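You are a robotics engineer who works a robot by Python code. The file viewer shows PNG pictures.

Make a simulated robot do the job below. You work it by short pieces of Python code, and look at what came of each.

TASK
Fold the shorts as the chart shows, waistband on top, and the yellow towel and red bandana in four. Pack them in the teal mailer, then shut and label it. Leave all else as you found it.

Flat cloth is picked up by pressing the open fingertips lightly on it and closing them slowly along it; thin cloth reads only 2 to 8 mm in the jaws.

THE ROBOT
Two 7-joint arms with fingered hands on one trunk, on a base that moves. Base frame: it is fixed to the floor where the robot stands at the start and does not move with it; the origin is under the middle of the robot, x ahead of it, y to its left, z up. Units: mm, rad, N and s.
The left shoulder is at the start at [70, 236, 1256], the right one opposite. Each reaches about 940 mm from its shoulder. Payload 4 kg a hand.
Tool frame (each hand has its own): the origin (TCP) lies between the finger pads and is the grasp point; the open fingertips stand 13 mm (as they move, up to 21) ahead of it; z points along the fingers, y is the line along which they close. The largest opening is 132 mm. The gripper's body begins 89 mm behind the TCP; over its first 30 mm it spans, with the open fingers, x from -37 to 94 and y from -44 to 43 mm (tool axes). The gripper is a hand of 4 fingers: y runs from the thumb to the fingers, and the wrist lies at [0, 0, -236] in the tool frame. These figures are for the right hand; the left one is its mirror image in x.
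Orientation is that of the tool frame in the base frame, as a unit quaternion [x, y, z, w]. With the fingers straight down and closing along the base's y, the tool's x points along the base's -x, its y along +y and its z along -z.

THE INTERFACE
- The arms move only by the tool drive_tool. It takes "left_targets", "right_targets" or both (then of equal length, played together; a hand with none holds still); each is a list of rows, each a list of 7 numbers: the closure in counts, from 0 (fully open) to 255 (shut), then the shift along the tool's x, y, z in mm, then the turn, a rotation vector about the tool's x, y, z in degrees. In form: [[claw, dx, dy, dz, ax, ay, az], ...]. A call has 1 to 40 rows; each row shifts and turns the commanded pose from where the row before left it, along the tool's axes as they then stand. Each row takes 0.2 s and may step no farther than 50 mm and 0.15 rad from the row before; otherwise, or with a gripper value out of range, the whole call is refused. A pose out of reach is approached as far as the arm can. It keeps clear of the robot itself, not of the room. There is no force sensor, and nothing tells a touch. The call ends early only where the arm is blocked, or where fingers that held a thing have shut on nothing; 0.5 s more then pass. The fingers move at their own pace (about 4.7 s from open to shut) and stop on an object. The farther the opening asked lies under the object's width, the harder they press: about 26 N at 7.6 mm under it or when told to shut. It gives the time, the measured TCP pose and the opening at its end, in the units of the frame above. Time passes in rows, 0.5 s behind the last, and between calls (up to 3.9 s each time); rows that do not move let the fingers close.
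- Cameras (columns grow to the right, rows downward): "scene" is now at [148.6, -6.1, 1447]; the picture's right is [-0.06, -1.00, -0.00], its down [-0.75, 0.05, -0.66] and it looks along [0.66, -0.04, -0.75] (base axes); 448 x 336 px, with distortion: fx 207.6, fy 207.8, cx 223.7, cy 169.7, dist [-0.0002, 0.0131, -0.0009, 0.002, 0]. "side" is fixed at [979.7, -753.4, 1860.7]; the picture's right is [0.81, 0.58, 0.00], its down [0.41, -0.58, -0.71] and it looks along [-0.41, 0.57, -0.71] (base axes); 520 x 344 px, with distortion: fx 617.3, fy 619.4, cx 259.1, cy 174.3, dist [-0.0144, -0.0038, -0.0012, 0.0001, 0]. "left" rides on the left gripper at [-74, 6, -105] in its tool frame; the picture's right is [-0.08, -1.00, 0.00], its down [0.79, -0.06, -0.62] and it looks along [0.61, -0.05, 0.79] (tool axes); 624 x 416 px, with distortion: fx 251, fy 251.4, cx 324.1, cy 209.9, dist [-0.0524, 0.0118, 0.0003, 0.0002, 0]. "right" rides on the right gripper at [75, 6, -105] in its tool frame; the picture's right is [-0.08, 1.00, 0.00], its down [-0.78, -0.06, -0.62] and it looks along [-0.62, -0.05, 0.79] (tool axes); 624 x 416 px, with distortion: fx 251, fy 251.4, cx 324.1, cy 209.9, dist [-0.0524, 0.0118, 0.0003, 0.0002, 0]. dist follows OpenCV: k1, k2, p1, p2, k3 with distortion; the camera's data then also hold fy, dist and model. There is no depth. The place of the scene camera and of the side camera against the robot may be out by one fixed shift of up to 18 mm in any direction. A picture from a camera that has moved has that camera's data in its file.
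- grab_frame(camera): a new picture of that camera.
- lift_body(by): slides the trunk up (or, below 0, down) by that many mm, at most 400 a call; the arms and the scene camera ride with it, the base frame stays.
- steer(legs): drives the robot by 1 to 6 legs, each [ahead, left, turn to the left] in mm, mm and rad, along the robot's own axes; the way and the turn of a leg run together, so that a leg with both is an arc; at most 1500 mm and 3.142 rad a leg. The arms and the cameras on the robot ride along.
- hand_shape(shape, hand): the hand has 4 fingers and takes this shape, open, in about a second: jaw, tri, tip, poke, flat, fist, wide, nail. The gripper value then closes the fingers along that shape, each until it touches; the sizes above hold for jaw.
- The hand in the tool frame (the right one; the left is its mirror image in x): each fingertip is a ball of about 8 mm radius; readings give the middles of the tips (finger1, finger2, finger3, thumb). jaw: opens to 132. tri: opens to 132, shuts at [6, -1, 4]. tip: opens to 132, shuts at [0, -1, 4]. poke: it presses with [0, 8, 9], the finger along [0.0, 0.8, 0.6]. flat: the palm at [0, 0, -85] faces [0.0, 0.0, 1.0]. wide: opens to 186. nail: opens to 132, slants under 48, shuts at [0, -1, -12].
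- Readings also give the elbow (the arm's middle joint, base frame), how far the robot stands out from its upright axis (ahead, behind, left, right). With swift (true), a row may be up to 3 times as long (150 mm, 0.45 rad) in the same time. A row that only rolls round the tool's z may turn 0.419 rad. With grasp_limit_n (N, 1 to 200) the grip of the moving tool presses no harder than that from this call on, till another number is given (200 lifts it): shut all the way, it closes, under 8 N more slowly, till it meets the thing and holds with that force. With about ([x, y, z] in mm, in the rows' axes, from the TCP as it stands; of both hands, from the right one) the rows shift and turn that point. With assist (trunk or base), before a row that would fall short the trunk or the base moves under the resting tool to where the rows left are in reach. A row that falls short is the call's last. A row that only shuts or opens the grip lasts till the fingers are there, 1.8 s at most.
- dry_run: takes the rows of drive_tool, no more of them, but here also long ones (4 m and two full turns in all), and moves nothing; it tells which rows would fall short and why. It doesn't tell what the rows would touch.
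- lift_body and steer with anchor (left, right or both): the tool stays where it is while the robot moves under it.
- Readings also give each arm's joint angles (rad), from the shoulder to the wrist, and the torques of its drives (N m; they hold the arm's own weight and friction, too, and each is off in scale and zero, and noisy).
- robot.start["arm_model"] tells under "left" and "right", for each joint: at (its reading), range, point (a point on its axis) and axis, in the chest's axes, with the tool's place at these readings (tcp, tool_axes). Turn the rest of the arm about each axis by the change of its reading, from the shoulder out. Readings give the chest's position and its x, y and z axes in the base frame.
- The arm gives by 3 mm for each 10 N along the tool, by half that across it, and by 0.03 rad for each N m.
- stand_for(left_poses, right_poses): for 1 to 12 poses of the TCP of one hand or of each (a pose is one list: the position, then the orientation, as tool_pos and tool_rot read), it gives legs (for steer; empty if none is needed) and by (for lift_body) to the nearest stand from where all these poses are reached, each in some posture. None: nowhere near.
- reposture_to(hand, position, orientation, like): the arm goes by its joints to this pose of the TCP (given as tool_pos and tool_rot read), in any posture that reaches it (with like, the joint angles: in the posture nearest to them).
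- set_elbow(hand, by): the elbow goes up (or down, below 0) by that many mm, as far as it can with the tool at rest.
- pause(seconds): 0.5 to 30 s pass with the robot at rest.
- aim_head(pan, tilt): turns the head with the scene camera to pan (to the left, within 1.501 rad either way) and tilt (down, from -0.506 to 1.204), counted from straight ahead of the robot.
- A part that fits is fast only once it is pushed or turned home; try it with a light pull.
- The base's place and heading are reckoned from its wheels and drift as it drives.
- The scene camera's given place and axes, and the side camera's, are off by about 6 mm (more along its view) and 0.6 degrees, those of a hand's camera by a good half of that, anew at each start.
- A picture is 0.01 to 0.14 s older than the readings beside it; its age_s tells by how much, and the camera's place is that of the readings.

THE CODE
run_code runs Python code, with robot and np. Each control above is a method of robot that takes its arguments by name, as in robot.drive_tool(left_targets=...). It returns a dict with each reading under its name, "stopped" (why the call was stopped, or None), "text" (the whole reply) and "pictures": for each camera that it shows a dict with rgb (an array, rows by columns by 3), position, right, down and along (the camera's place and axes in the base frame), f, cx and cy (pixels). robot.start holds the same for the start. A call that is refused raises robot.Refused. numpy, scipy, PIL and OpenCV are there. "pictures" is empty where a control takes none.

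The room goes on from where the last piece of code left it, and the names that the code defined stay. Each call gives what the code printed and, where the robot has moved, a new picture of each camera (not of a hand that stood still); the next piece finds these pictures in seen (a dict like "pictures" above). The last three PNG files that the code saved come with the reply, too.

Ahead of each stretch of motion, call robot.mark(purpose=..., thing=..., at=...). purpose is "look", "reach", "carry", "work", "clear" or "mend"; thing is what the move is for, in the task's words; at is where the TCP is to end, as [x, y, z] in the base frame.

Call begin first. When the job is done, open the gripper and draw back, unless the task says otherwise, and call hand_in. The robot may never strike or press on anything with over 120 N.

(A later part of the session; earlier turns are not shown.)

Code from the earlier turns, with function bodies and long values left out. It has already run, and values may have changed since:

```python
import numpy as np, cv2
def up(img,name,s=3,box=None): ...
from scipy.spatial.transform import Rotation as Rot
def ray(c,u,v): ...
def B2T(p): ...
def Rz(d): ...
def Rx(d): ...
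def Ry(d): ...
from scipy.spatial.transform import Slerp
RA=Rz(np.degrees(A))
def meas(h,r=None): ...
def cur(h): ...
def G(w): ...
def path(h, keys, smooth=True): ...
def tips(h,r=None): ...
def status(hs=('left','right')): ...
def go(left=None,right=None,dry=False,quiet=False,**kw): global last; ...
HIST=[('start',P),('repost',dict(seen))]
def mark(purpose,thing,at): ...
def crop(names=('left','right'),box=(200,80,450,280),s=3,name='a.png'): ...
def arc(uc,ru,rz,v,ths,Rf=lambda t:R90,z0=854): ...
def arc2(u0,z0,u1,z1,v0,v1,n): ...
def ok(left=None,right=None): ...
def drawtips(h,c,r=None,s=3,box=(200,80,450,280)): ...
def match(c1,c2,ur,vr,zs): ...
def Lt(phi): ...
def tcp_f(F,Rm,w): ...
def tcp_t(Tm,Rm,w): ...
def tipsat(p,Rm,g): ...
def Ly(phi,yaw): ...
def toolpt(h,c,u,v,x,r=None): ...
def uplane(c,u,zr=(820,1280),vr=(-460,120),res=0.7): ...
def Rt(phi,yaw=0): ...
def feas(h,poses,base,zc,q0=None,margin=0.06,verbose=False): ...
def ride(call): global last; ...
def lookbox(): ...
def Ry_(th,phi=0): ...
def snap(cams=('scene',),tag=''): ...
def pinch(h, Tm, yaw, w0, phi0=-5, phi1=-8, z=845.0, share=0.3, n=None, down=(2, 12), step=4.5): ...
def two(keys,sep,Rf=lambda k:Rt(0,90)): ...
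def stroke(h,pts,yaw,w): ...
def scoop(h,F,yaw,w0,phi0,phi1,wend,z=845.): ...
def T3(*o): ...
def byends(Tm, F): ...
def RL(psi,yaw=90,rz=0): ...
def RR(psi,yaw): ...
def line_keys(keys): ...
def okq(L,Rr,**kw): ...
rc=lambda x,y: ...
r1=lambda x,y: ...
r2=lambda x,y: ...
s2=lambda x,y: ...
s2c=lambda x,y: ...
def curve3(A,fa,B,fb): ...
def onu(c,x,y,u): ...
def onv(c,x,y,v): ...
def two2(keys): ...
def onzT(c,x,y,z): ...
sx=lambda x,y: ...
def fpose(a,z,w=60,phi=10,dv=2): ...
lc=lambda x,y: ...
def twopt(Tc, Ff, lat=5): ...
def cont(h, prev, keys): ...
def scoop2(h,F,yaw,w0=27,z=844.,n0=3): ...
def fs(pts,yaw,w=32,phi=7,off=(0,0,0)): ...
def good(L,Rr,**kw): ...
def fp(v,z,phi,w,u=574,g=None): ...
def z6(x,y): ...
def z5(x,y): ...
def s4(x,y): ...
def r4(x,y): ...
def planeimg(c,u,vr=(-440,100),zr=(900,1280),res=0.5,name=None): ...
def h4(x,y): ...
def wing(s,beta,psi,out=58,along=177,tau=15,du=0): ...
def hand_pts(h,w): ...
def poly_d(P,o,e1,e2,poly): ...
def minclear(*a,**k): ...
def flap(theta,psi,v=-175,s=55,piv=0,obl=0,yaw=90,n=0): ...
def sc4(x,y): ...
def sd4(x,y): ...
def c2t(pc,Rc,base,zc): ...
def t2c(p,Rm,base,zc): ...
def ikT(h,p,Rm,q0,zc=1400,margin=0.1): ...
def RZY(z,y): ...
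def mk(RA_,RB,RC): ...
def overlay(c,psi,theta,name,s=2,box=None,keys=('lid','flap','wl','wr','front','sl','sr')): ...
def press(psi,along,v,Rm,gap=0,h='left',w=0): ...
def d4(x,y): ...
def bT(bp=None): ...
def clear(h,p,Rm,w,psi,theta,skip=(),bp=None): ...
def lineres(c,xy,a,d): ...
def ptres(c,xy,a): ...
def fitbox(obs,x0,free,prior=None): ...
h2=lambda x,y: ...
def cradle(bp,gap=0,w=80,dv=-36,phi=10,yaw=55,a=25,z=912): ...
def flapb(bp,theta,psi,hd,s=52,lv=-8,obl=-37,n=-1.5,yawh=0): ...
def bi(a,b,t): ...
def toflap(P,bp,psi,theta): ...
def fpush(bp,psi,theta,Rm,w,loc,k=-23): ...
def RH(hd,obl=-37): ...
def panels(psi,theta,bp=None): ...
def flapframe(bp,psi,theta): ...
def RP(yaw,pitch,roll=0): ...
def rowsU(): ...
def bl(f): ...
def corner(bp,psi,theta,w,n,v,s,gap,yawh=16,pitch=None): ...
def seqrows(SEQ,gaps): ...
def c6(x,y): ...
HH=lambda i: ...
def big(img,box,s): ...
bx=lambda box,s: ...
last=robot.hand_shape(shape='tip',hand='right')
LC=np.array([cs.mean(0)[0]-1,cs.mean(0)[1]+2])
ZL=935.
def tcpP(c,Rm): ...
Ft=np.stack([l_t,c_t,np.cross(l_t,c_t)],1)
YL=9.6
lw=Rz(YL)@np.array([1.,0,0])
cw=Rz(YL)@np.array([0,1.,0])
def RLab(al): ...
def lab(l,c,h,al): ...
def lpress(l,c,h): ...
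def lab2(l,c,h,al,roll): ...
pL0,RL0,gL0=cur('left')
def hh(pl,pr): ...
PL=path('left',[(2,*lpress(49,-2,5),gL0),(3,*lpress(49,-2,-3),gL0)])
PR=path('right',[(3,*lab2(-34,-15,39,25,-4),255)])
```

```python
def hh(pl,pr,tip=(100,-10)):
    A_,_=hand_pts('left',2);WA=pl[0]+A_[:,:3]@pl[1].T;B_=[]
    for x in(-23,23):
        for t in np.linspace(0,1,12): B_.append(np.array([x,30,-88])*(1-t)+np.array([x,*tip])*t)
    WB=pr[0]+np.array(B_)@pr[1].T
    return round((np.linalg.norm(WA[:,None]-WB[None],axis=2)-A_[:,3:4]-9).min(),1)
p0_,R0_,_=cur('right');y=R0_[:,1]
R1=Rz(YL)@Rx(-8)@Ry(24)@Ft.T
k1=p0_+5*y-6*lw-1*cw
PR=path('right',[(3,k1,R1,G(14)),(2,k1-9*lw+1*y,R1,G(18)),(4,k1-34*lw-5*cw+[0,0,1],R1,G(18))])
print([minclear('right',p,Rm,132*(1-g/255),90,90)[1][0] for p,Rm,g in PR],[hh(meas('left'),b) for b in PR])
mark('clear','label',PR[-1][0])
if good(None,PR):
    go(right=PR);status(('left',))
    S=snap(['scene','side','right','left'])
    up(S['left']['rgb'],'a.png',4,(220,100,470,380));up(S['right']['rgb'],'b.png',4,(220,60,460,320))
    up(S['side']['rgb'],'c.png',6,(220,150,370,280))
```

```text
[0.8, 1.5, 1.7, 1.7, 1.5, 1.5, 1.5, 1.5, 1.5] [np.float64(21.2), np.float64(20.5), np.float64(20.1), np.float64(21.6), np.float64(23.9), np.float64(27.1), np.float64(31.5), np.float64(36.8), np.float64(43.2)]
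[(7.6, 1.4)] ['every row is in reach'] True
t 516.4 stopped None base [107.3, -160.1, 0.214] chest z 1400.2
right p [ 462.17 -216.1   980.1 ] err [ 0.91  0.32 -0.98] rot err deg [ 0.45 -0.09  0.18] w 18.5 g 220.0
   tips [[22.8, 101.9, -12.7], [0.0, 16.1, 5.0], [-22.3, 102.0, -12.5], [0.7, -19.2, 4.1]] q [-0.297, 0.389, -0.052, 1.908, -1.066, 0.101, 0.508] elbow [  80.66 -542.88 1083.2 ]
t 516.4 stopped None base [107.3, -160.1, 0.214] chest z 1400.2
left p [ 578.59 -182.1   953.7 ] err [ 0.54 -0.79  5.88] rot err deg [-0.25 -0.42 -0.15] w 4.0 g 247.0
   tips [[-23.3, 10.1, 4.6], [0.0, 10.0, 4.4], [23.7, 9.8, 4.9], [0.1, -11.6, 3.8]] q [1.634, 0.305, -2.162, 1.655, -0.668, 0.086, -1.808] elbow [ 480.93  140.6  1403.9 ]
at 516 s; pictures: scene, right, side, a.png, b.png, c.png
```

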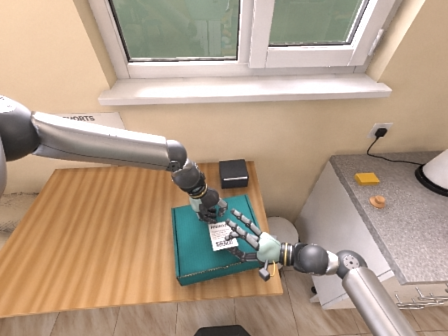

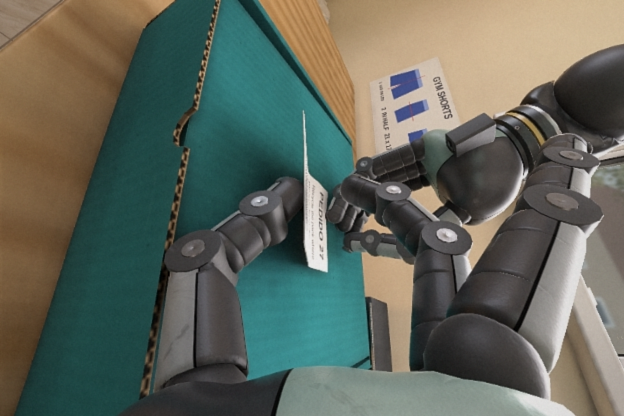

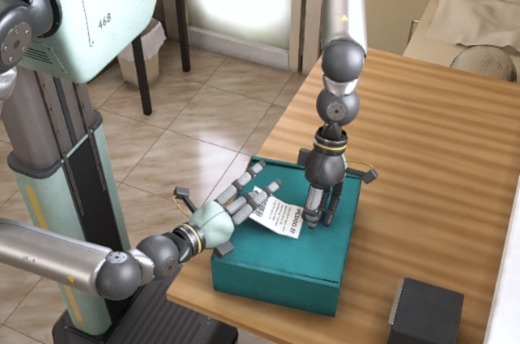

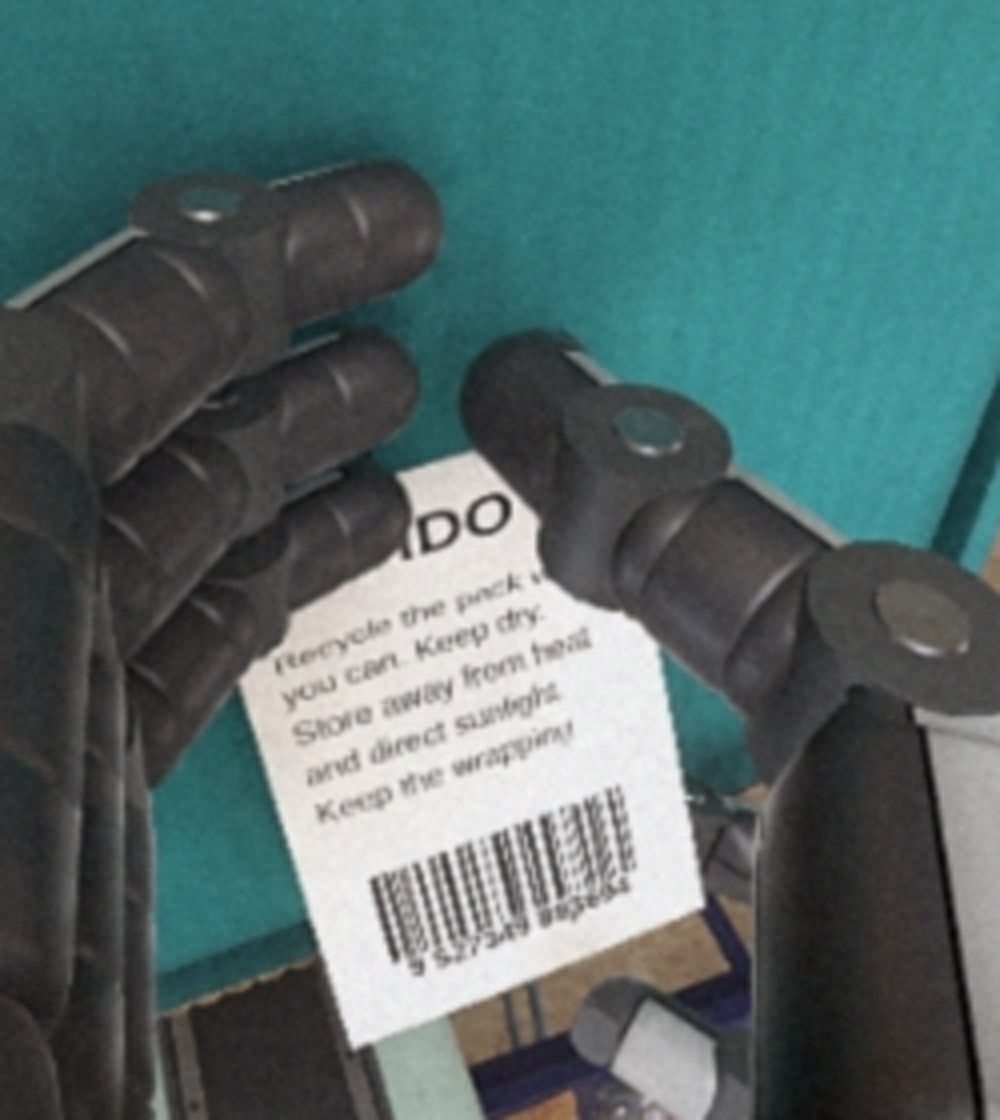

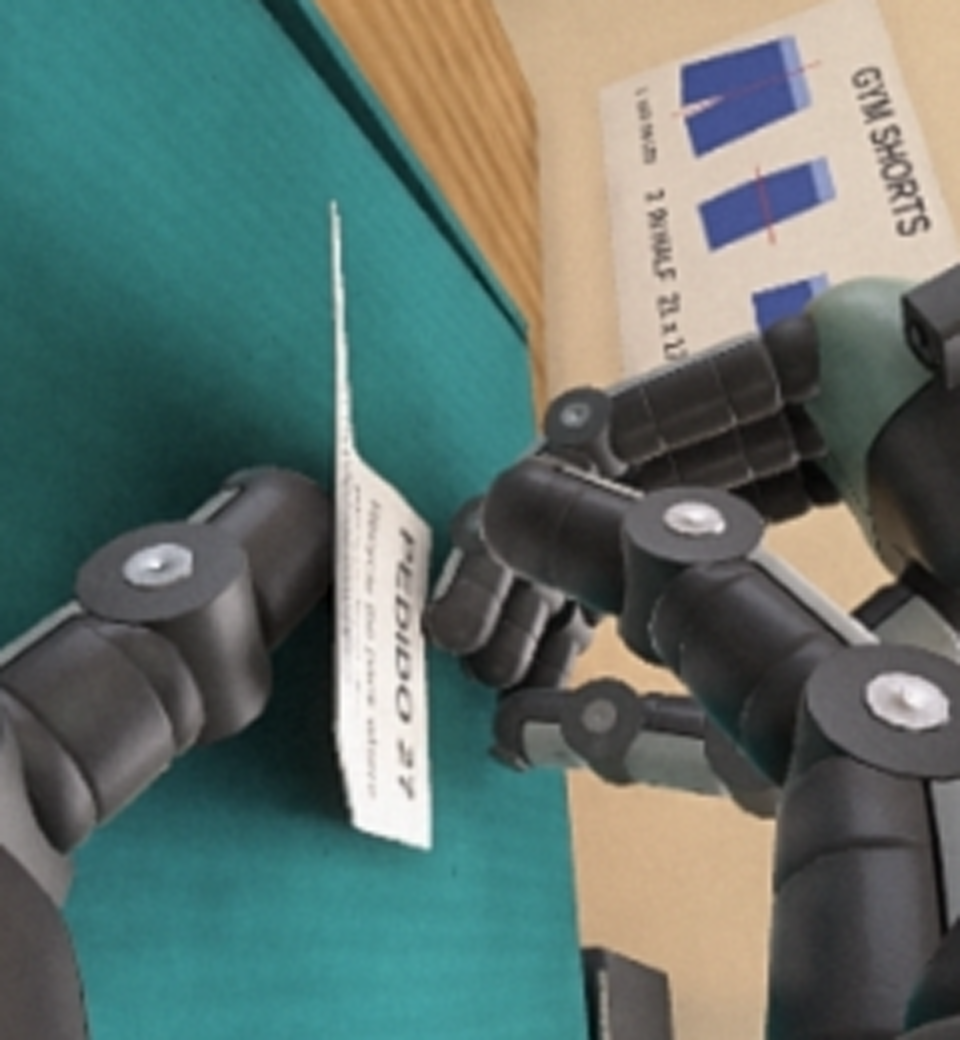

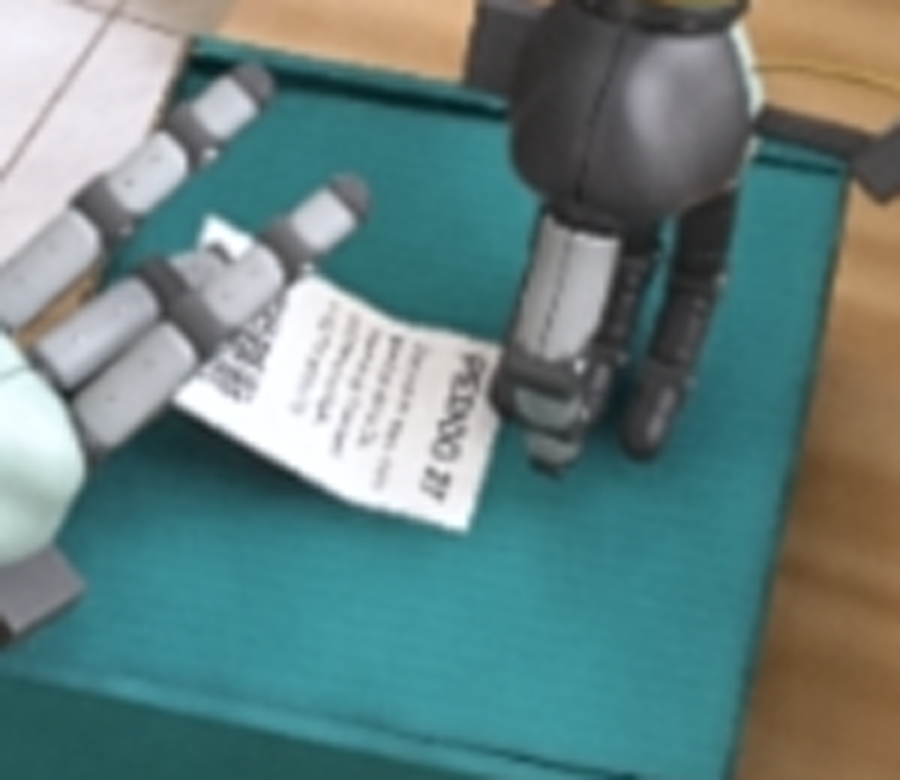

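```python
R_=S['right'];L=S['left'];sd=S['side']
la=bx((220,100),4);rb=bx((220,60),4);s6=bx((220,150),6)
def lc(p): p=np.array(p)-np.r_[LC,ZL];return np.array([p@lw,p@cw,p[2]]).round(1)
fl=T3((L,*la(352,1048)),(R_,*rb(333,202)));fr=T3((L,*la(706,908)),(sd,*s6(173,400)));fr2=T3((L,*la(706,908)),(R_,*rb(335,725)))
print('fl',lc(fl[0]),fl[1],'fr',lc(fr[0]),fr[1],lc(fr2[0]),fr2[1])
br=T3((R_,*rb(431,850)),(sd,*s6(468,531)));print('br',lc(br[0]),br[1],lc(onzT(R_,*rb(431,850),936)),lc(onzT(R_,*rb(431,525),936)))
print('right tips',[lc(t) for t in tips('right')]);print('left tips',[lc(t) for t in tips('left')])
print(last['left_joint torques'])
for i in range(len(HIST)-8,len(HIST)): print(i,B2T(HH(i)['right']['position']).round(0))
```

```text
fl [-83.9  28.9  39.8] [1.0, 1.0] fr [-66.8 -46.6  43. ] [6.0, 6.0] [-85.8 -47.7  41. ] [0.0, 0.0]
br [ 31.8 -45.9  -3.3] [0.5, 0.5] [ 22.1 -47.5   1. ] [28.  32.8  1. ]
right tips [array([-57.4, -22.1, 149.2]), array([-63.8, -19.7,  58.9]), array([-21.4, -45.1, 134.7]), array([-78.3, -20.6,  26.7])]
left tips [array([72.5, -6.3, 11.2]), array([49.6, -2.3, 11.2]), array([26.2,  1.6, 10.7]), array([ 45.9, -22.1,  18.9])]
[22.58, -1.12, 4.96, 0.31, -0.25, -0.4, 0.0]
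138 [ 389. -248. 1062.]
139 [ 413. -274. 1042.]
140 [ 332. -410. 1091.]
141 [ 406. -275. 1043.]
142 [ 407. -265. 1039.]
143 [ 400. -275. 1023.]
144 [ 403. -274. 1027.]
145 [ 365. -284. 1032.]
at 516 s; pictures: none, as the robot has not moved
```

```python
pm,Rm_=meas('left')
def toolpt(xy,x):
    o,d=ray(L,*xy);o=Rm_.T@(B2T(o)-pm);d=Rm_.T@(RA.T@d);return (o+d*(x-o[0])/d[0]).round(1)
for x in(-30,-32,-34):
    j=toolpt(la(207,203),x);e1=toolpt(la(130,210),x);e2=toolpt(la(283,200),x);print(x,'joint',j,'radius',np.linalg.norm(e1-e2)/2,'world h',lc(pm+Rm_@j))
print('tip end',toolpt(la(441,215),-23),'knuckle',toolpt((208,189),-33))
up(L['rgb'],'a.png',6,(170,130,350,250))
# lid height in the left camera: label's far right corner in two views
print(lc(T3((HH(143)['left'],*la(588,162)),(HH(143)['right'],*bx((270,90),5)(293,917)))[0]),lc(T3((HH(144)['left'],*la(644,250)),(HH(144)['right'],*bx((270,90),5)(325,918)))[0]))
print(lc(T3((HH(144)['left'],567,2),(HH(142)['left'],547,19))[0]))
```

```text
-30 joint [-30.   26.7 -10.8] radius 7.65375724726098 world h [82.7 12.9 20.3]
-32 joint [-32.   25.8 -15. ] radius 7.337574531137657 world h [84.7 13.1 24.6]
-34 joint [-34.   24.9 -19.2] radius 6.9737005958099445 world h [86.8 13.3 28.9]
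tip end [-23.    2.3   4.9] knuckle [-33.   38.5 -45.1]
[ 58.  -41.4   3.2] [ 53.  -42.3   3.5]
[ 118.8 -146.3    3.3]
at 516 s; pictures: a.png
```

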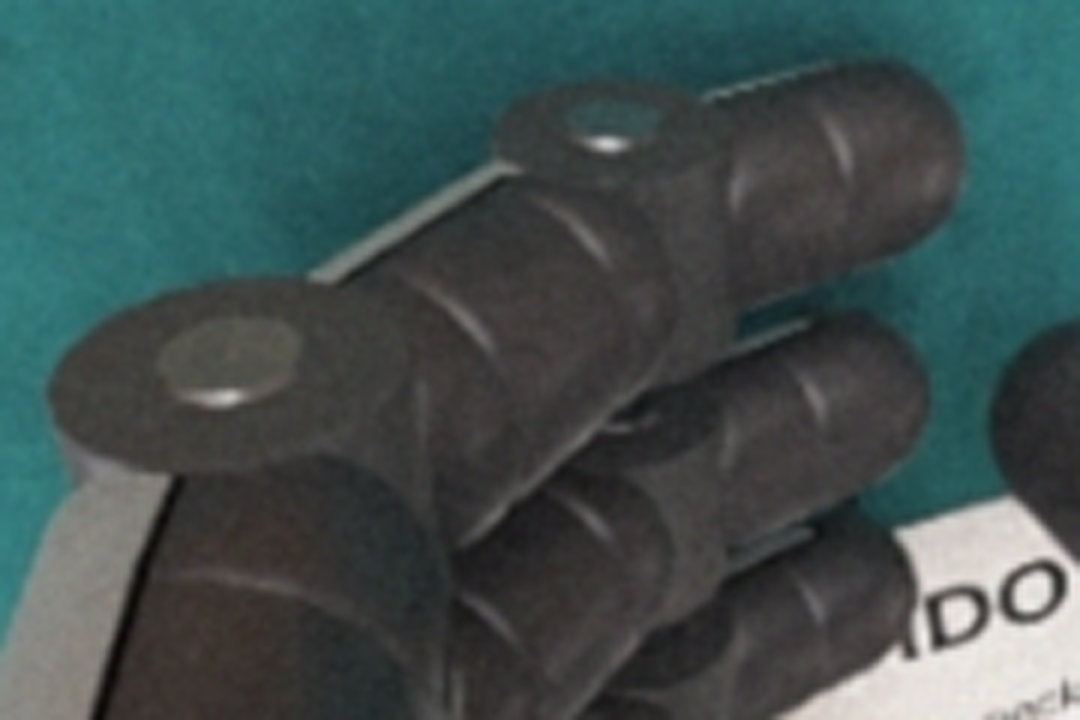

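```python
status()
snap(['scene','side','left','right'])
```

```text
t 516.4 stopped None base [107.3, -160.1, 0.214] chest z 1400.2
left p [ 578.59 -182.1   953.7 ] err [ 0.54 -0.79  5.88] rot err deg [-0.25 -0.42 -0.15] w 4.0 g 247.0
   tips [[-23.3, 10.1, 4.6], [0.0, 10.0, 4.4], [23.7, 9.8, 4.9], [0.1, -11.6, 3.8]] q [1.634, 0.305, -2.162, 1.655, -0.668, 0.086, -1.808] elbow [ 480.93  140.6  1403.9 ]
right p [ 462.17 -216.1   980.1 ] err [ 0.91  0.32 -0.98] rot err deg [ 0.45 -0.09  0.18] w 18.5 g 220.0
   tips [[22.8, 101.9, -12.7], [0.0, 16.1, 5.0], [-22.3, 102.0, -12.5], [0.7, -19.2, 4.1]] q [-0.297, 0.389, -0.052, 1.908, -1.066, 0.101, 0.508] elbow [  80.66 -542.88 1083.2 ]
at 516 s; pictures: none, as the robot has not moved
```

```python
S=snap(['scene','side','left','right'])
up(S['right']['rgb'],'a.png',2)
up(S['left']['rgb'],'b.png',2)
up(S['scene']['rgb'],'c.png',3)
```

```text
at 516 s; pictures: a.png, b.png, c.png
```

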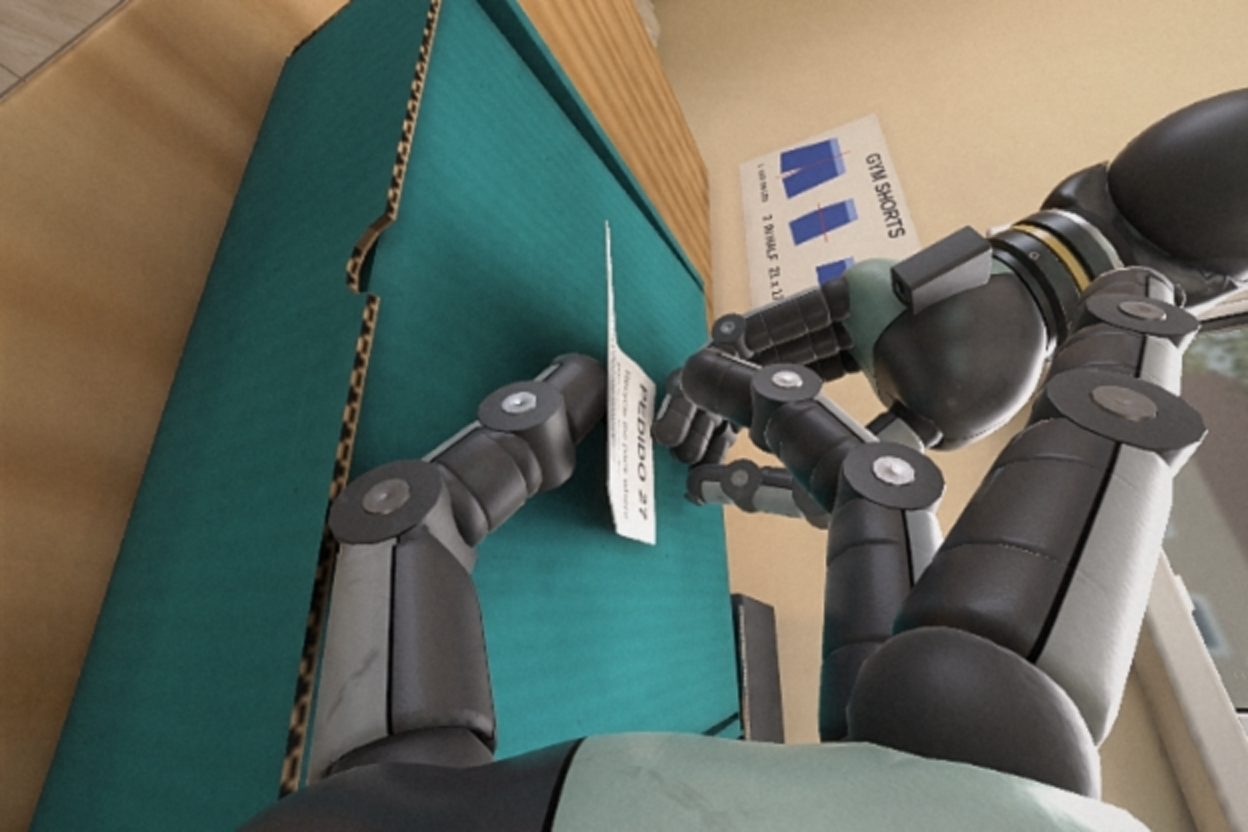

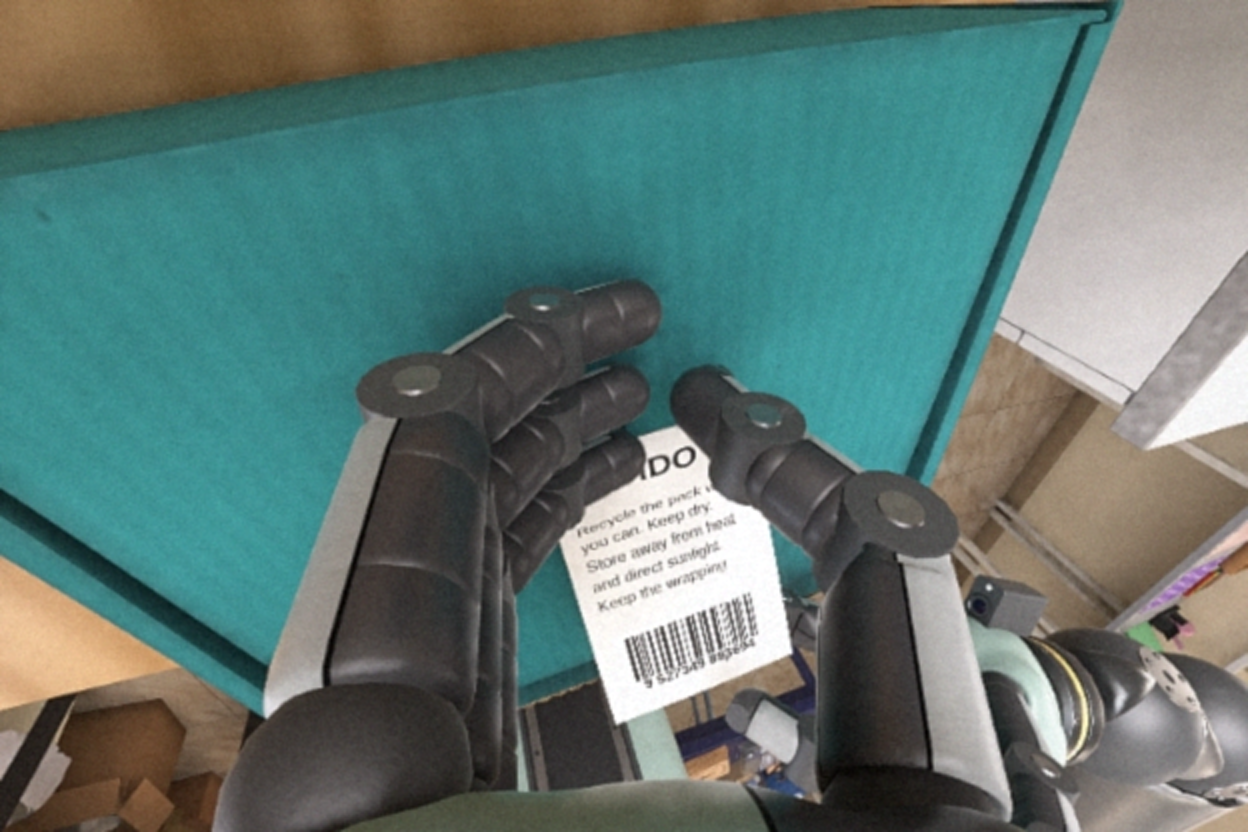

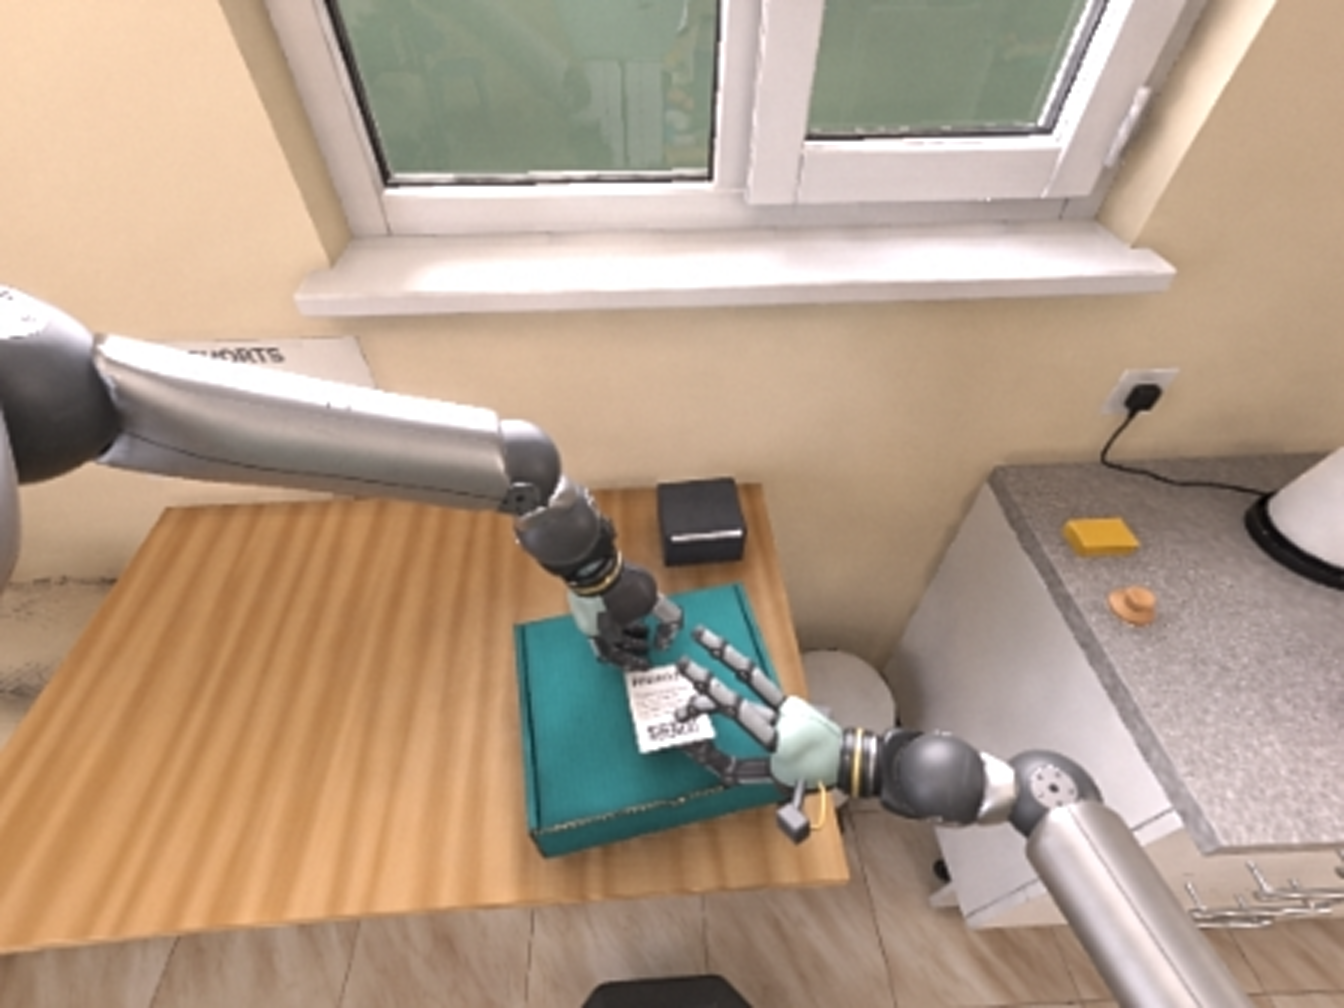

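```python
tl=tips('left');print([lc(t) for t in tl])
print([lc(t) for t in tips('right')])
up(S['right']['rgb'],'a.png',6,box=(270,150,390,290))
up(S['left']['rgb'],'b.png',5,box=(250,160,420,380))
for th in (-4,-5,-6):
  for phi in (19,25):
    R2=Rz(YL)@Ry(th)@Rz(-YL)@Rt(phi,YL-10)
    tp=np.array(last['left_fingertips'])
    k=int(np.argmin([lc(t)[0] for t in tl[:3]]))
    p2=np.r_[LC,ZL]+5*lw-6*cw+[0,0,10]-R2@tp[k]
    print(th,phi,k,p2,[lc(p2+R2@t) for t in tp],hh((p2,R2),cur('right')[:2],tip=(102,-12.5)))
```

```text
[array([72.5, -6.3, 11.2]), array([49.6, -2.3, 11.2]), array([26.2,  1.6, 10.7]), array([ 45.9, -22.1,  18.9])]
[array([-57.4, -22.1, 149.2]), array([-63.8, -19.7,  58.9]), array([-21.4, -45.1, 134.7]), array([-78.3, -20.6,  26.7])]
-4 19 2 [ 558.44 -193.17  954.34] [array([ 51.2, -13.8,  13.4]), array([28.3, -9.8, 12. ]), array([ 5., -6., 10.]), array([ 24.2, -29.7,  19.4])] 21.0
-4 25 2 [ 558.39 -192.32  955.11] [array([ 51.2, -13.8,  13.4]), array([28.3, -9.7, 12. ]), array([ 5., -6., 10.]), array([ 24.2, -28.7,  21.4])] 32.2
-5 19 2 [ 558.27 -193.2   954.71] [array([ 51.2, -13.8,  14.2]), array([28.3, -9.8, 12.4]), array([ 5., -6., 10.]), array([ 24. , -29.7,  19.7])] 20.2
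-5 25 2 [ 558.21 -192.35  955.48] [array([ 51.2, -13.8,  14.2]), array([28.3, -9.7, 12.4]), array([ 5., -6., 10.]), array([ 24. , -28.7,  21.7])] 31.4
-6 19 2 [ 558.1  -193.22  955.08] [array([ 51.1, -13.8,  15. ]), array([28.2, -9.8, 12.9]), array([ 5., -6., 10.]), array([ 23.8, -29.7,  20. ])] 19.4
-6 25 2 [ 558.03 -192.38  955.85] [array([ 51.1, -13.8,  15. ]), array([28.2, -9.7, 12.8]), array([ 5., -6., 10.]), array([ 23.8, -28.7,  22.1])] 30.7
at 516 s; pictures: a.png, b.png
```

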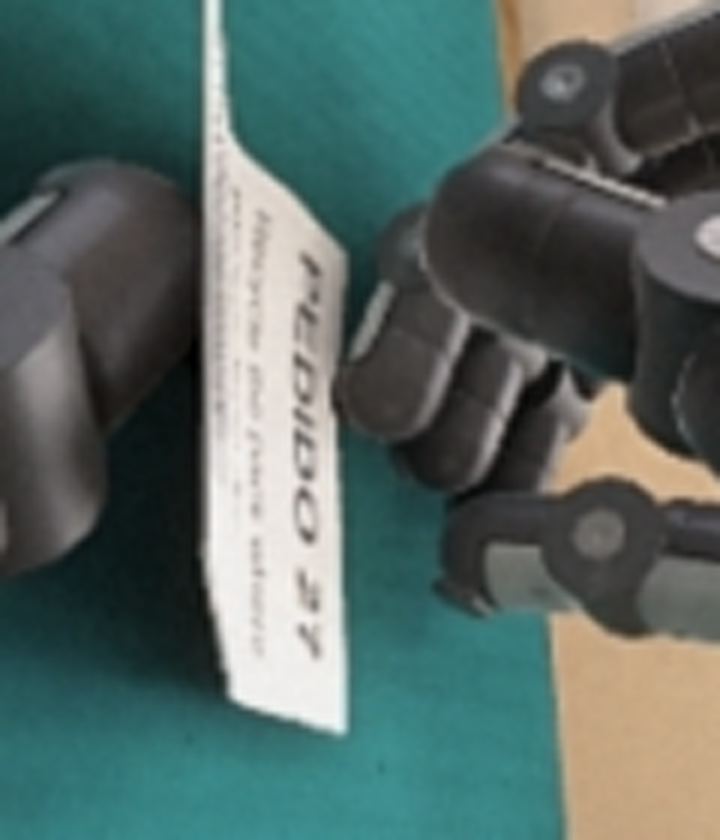

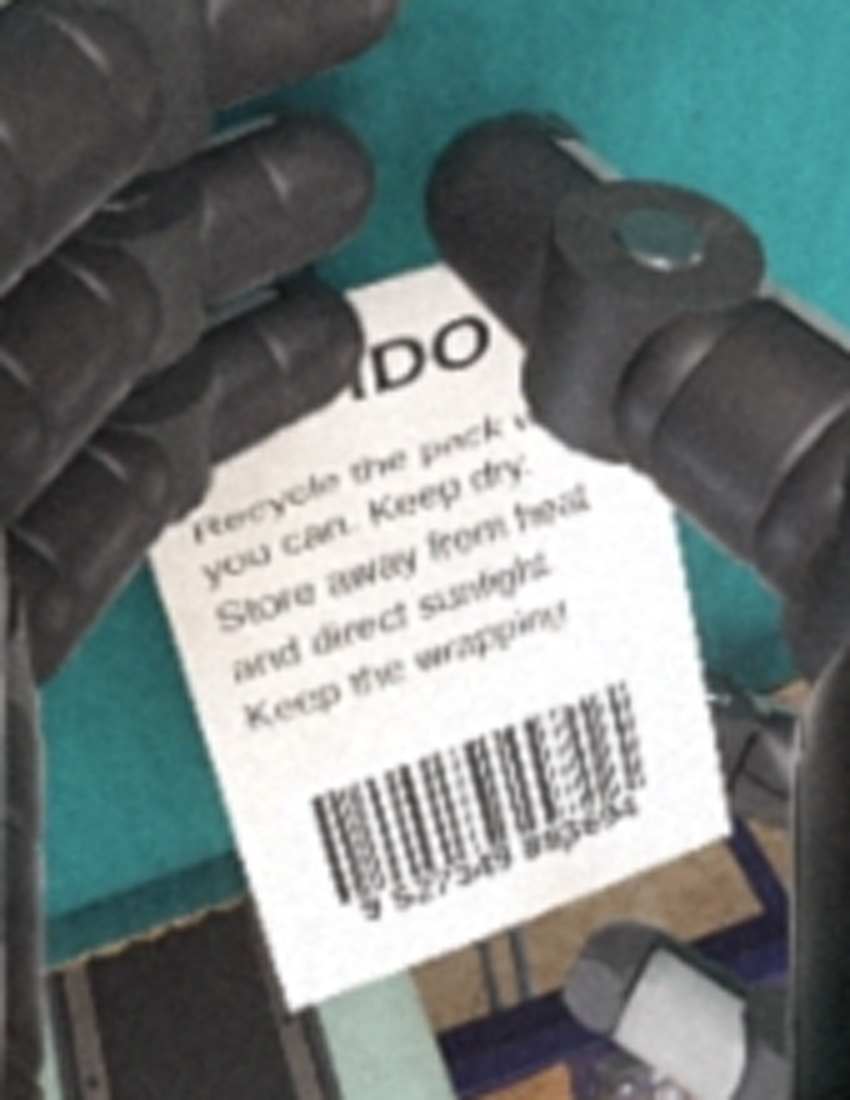

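```python
def rayT(c,x,y):
    o,d=ray(c,x,y);return B2T(o),RA.T@d
def line3(cA,a1,a2,cB,bs):
    o,d1=rayT(cA,*a1);_,d2=rayT(cA,*a2);n=np.cross(d1,d2);out=[]
    for b in bs:
        ob,db=rayT(cB,*b);out.append(lc(ob+db*((o-ob)@n)/(db@n)))
    return out
f6=lambda x,y:(270+(x+.5)/6-.5,150+(y+.5)/6-.5)
f5=lambda x,y:(250+(x+.5)/5-.5,160+(y+.5)/5-.5)
print('far edge',line3(S['right'],f6(347,255),f6(347,733),S['left'],[f5(350,290),f5(440,265)]))
print('far edge in left plane, right corners',line3(S['left'],f5(350,290),f5(440,265),S['right'],[f6(347,255),f6(347,733)]))
for z in (935,938,941):
    print(z,[lc(onzT(S['right'],*f6(*p),z)) for p in [(347,255),(347,733),(232,140),(228,698)]],[lc(onzT(S['left'],*f5(*p),z)) for p in [(350,290),(440,265),(150,545)]])
print(lc(B2T(S['right']['position'])),lc(B2T(S['left']['position'])))
print(last['left_joint torques'] if 'left_joint torques' in last else [k for k in last])
```

```text
far edge [array([22.8, -6. ,  2.2]), array([ 22.2, -18.1,   2. ])]
far edge in left plane, right corners [array([24.4, 29.6,  2.7]), array([ 20.9, -47.4,   1.7])]
935 [array([30.2, 32.6,  0. ]), array([ 24.4, -46.9,   0. ]), array([-8.9, 35.4,  0. ]), array([-10.7, -46. ,   0. ])] [array([20.8, -6.5,  0. ]), array([ 20.3, -18.7,   0. ]), array([-15. ,  27.9,   0. ])]
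938 [array([23.7, 29.2,  3. ]), array([ 18. , -47.7,   3. ]), array([-14.1,  32. ,   3. ]), array([-15.9, -46.9,   3. ])] [array([23.5, -5.9,  3. ]), array([ 23.1, -17.9,   3. ]), array([-11.4,  27.7,   3. ])]
941 [array([17.2, 25.9,  6. ]), array([ 11.7, -48.6,   6. ]), array([-19.5,  28.6,   6. ]), array([-21.1, -47.8,   6. ])] [array([26.3, -5.2,  6. ]), array([ 25.9, -16.9,   6. ]), array([-7.7, 27.4,  6. ])]
[-179.3  -74.8   96.7] [128.4  16.9 116.6]
[22.58, -1.12, 4.96, 0.31, -0.25, -0.4, 0.0]
at 516 s; pictures: none, as the robot has not moved
```

```python
R2=Rz(YL)@Ry(-5)@Rz(-YL)@Rt(19,YL-10)
TPK=np.array([23.5,10,4.7])
def l1(l,c,h,Rm=None):
    Rm=R2 if Rm is None else Rm
    return np.r_[LC,ZL]+l*lw+c*cw+[0,0,h]-Rm@TPK,Rm
p0,R0,g0=cur('left')
Rm_=Slerp([0,1],Rot.from_matrix([R0,R2]))(0.4).as_matrix()
L=path('left',[(2,*l1(23,0,19,Rm_),None),(2,*l1(7,-8,18),None),(2,*l1(5,-9,11),None),(2,*l1(5,-9,4.5),None),(5,None,None,None)])
print([tuple(lc(p+Rm@TPK)) for p,Rm,g in L])
print(min(hh(x[:2],cur('right')[:2],tip=(102,-12.5)) for x in L))
if good(L,None):
    mark('work','label',L[-1][0]);go(left=L)
    S=snap(['scene','side','left','right'])
    print([lc(t) for t in tips('left')],last['left_joint torques'])
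    up(S['right']['rgb'],'a.png',6,box=(270,150,390,290))
    up(S['left']['rgb'],'b.png',4,box=(230,140,440,380))
```

```text
[(np.float64(25.1), np.float64(1.8), np.float64(14.8)), (np.float64(23.0), np.float64(0.0), np.float64(19.0)), (np.float64(14.8), np.float64(-4.3), np.float64(18.5)), (np.float64(7.0), np.float64(-8.0), np.float64(18.0)), (np.float64(5.6), np.float64(-8.7), np.float64(15.3)), (np.float64(5.0), np.float64(-9.0), np.float64(11.0)), (np.float64(5.0), np.float64(-9.0), np.float64(6.9)), (np.float64(5.0), np.float64(-9.0), np.float64(4.5)), (np.float64(5.0), np.float64(-9.0), np.float64(4.5)), (np.float64(5.0), np.float64(-9.0), np.float64(4.5)), (np.float64(5.0), np.float64(-9.0), np.float64(4.5)), (np.float64(5.0), np.float64(-9.0), np.float64(4.5)), (np.float64(5.0), np.float64(-9.0), np.float64(4.5))]
16.6
[(10.1, 1.5)] ['every row is in reach'] True
t 519.5 stopped None base [107.3, -160.1, 0.214] chest z 1400.2
left p [ 559.4  -196.68  952.4 ] err [ 0.82 -0.28  3.33] rot err deg [-0.16  0.2  -0.15] w 3.8 g 247.0
   tips [[-23.3, 10.1, 4.6], [0.0, 10.0, 4.4], [23.2, 7.9, 3.8], [0.1, -11.6, 3.8]] q [1.642, 0.279, -2.171, 1.758, -0.658, -0.068, -1.742] elbow [ 482.11  132.08 1407.1 ]
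[array([ 51.7, -17.5,  11.8]), array([ 28.8, -13.4,  10.1]), array([  5.6, -11.1,   9.4]), array([ 24.5, -33.3,  17.4])] [24.44, -0.91, 7.1, 0.94, 0.0, -0.22, -0.05]
at 520 s; pictures: scene, left, side, a.png, b.png
```

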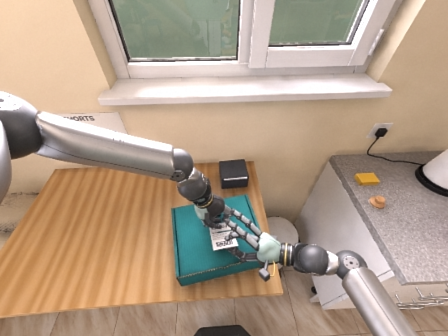

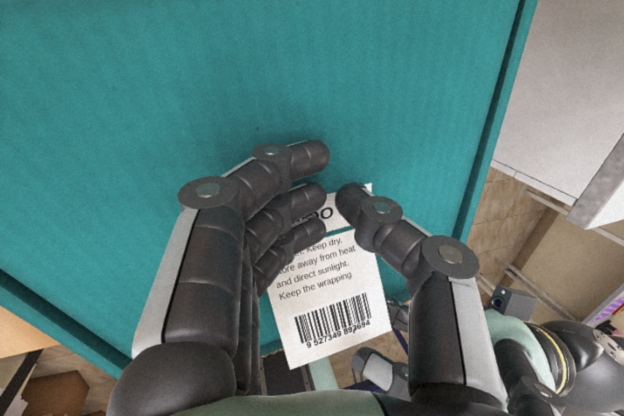

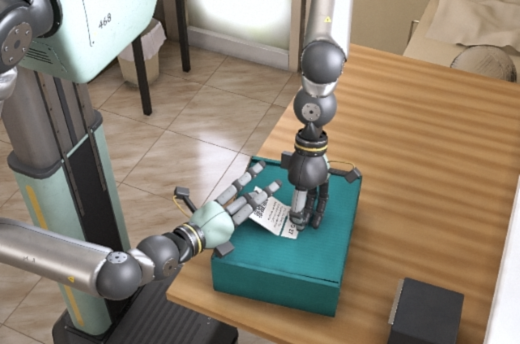

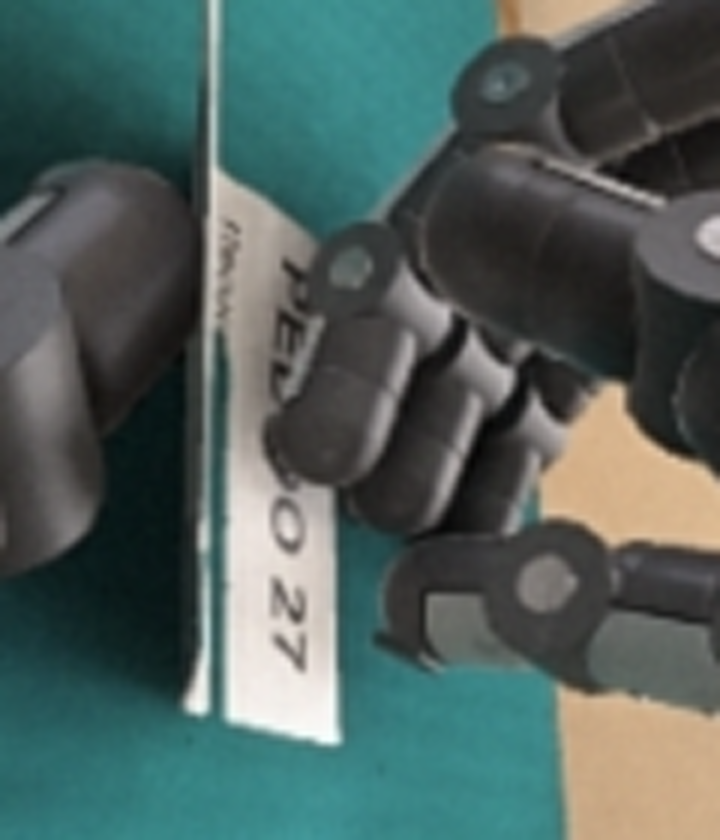

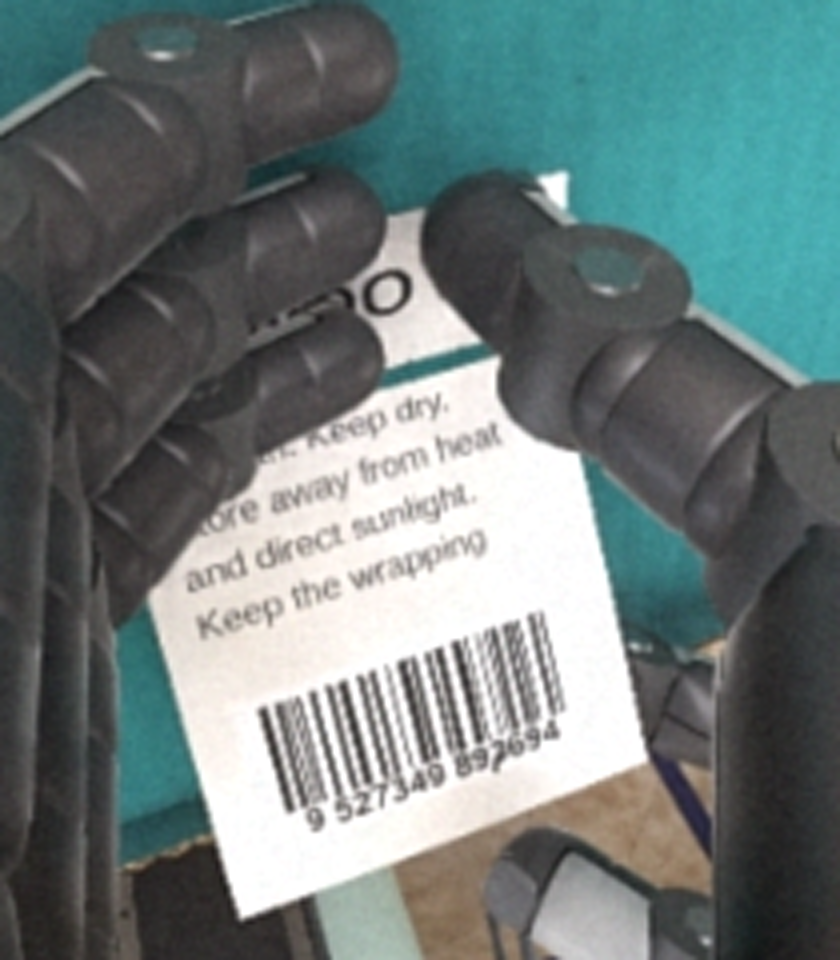

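```python
pr,Rr,gr=cur('right')
Rp=path('right',[(4,pr-12*lw+[0,0,2],None,G(26))])
if good(None,Rp):
    mark('clear','label',Rp[-1][0]);go(right=Rp)
    S=snap(['scene','side','left','right'])
    status(('left',));print([lc(t) for t in tips('left')],[lc(t) for t in tips('right')])
    up(S['right']['rgb'],'a.png',5,box=(250,90,410,300))
    up(S['left']['rgb'],'b.png',4,box=(230,140,440,400))
```

```text
[(3.0, 0.0)] ['every row is in reach'] True
t 520.9 stopped None base [107.4, -160.1, 0.214] chest z 1400.2
right p [ 453.31 -217.93  982.7 ] err [ 3.88  0.5  -0.38] rot err deg [ 0.09 -0.42  0.19] w 28.1 g 205.0
   tips [[22.8, 101.9, -12.7], [0.0, 20.8, 4.5], [-22.3, 102.0, -12.5], [0.1, -22.8, 3.0]] q [-0.328, 0.396, -0.04, 1.941, -1.063, 0.101, 0.504] elbow [  70.94 -544.93 1087.1 ]
t 520.9 stopped None base [107.4, -160.1, 0.214] chest z 1400.2
left p [ 558.92 -197.5   953.4 ] err [ 0.34 -1.1   4.33] rot err deg [-0.24  0.44 -0.19] w 4.0 g 247.0
   tips [[-23.3, 10.1, 4.6], [0.5, 10.5, 6.4], [23.0, 8.3, 5.4], [0.1, -11.6, 3.8]] q [1.642, 0.279, -2.169, 1.758, -0.66, -0.063, -1.74] elbow [ 482.11  132.08 1407.1 ]
[array([ 51. , -18.2,  12.7]), array([ 27.8, -14.2,   9. ]), array([  5.3, -12. ,   8.9]), array([ 23.9, -34. ,  18.4])] [array([-66.9, -21.7, 151.8]), array([-71.4, -20.3,  66. ]), array([-30.9, -44.8, 137.7]), array([-88.7, -22.4,  26. ])]
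at 521 s; pictures: scene, right, side, a.png, b.png
```

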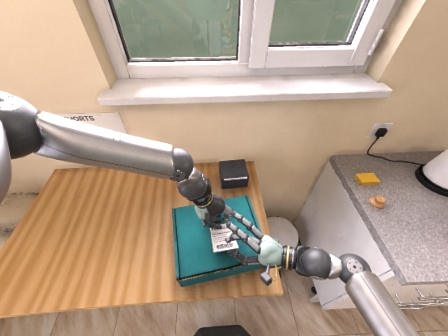

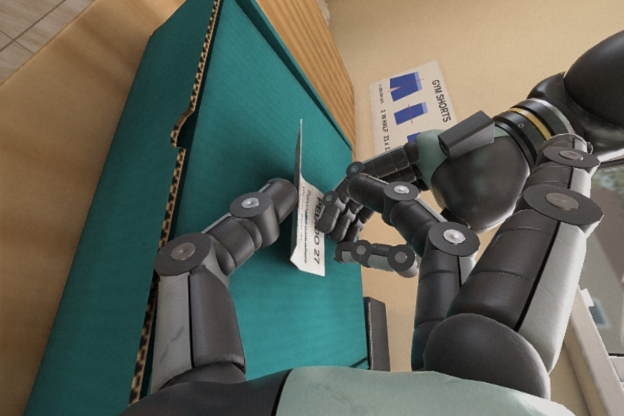

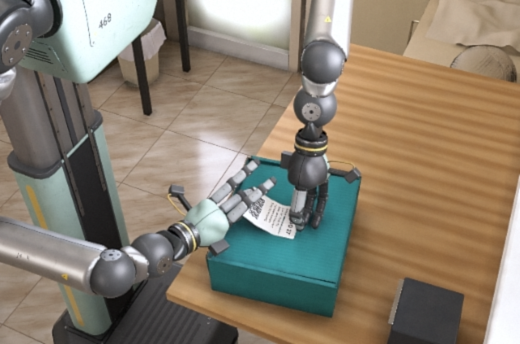

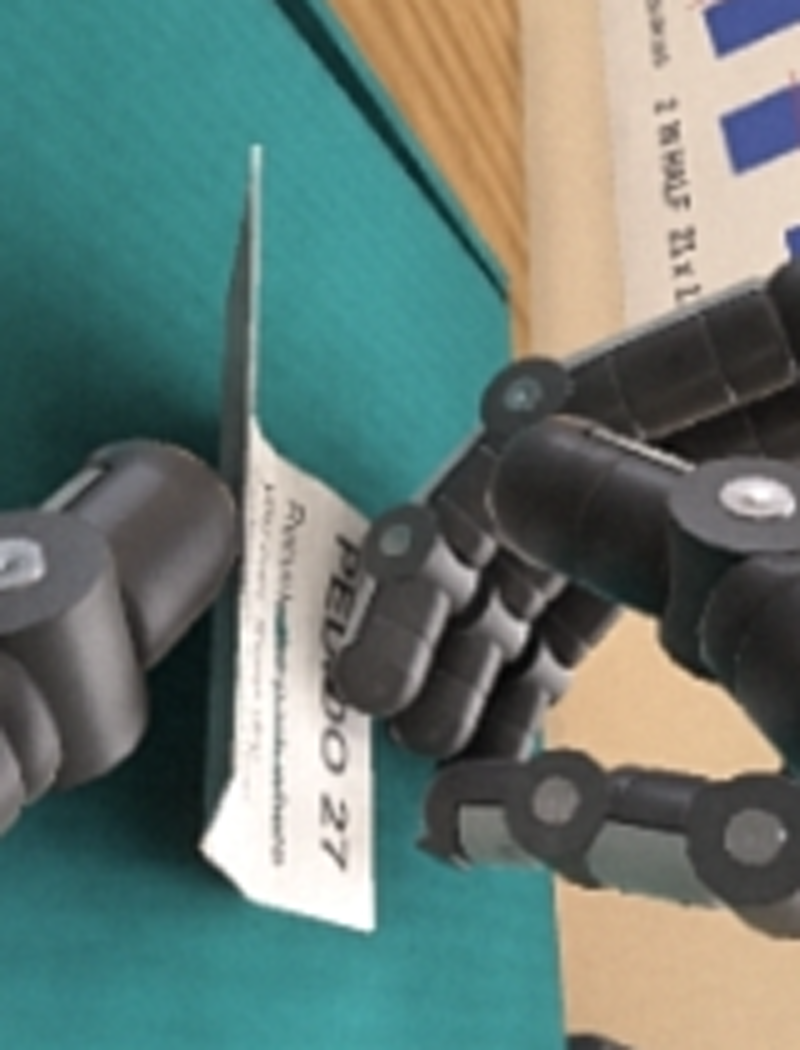

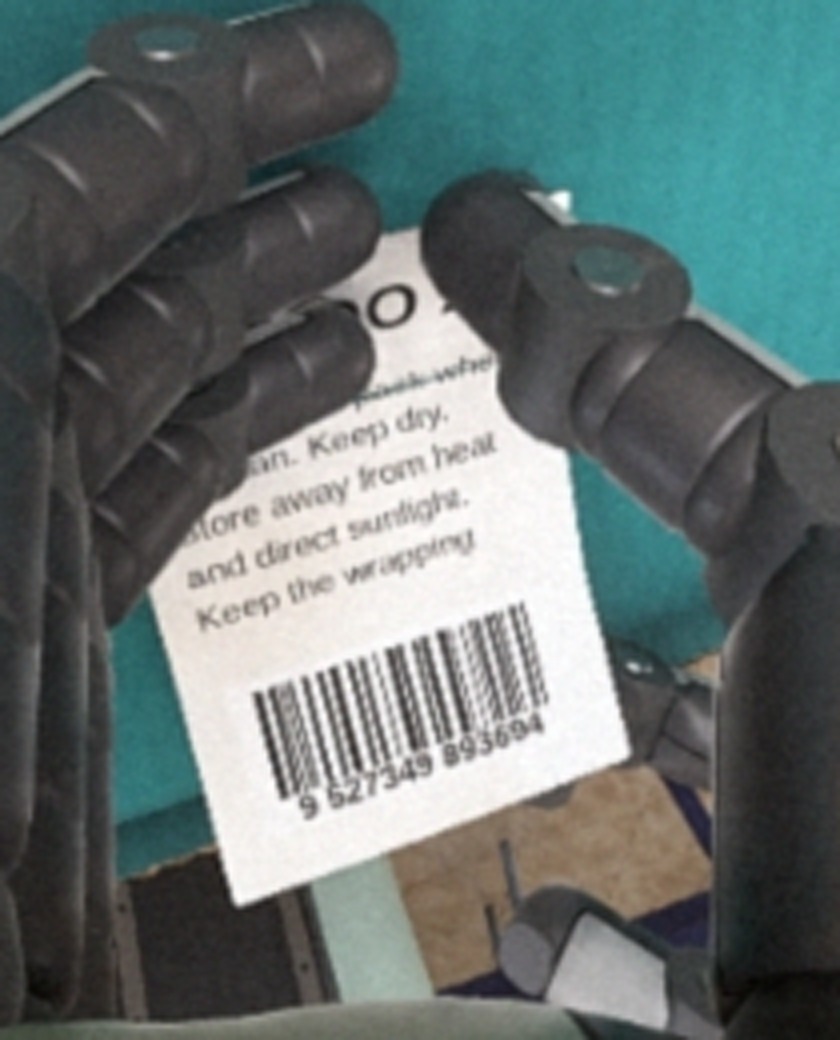

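```python
def corner(cA,a,cB,b):
    X,e=T3((cA,*a),(cB,*b));return lc(X),np.round(e,1)
H1=HH(-2) if False else None
print(len(HIST),[ (i,list(HH(i).keys())) for i in range(-6,0)])
```

```text
150 [(-6, ['scene', 'side', 'right', 'left']), (-5, ['scene', 'side', 'right', 'left']), (-4, ['scene', 'side', 'left', 'right']), (-3, ['scene', 'side', 'left', 'right']), (-2, ['scene', 'side', 'left', 'right']), (-1, ['scene', 'side', 'left', 'right'])]
at 521 s; pictures: none, as the robot has not moved
```

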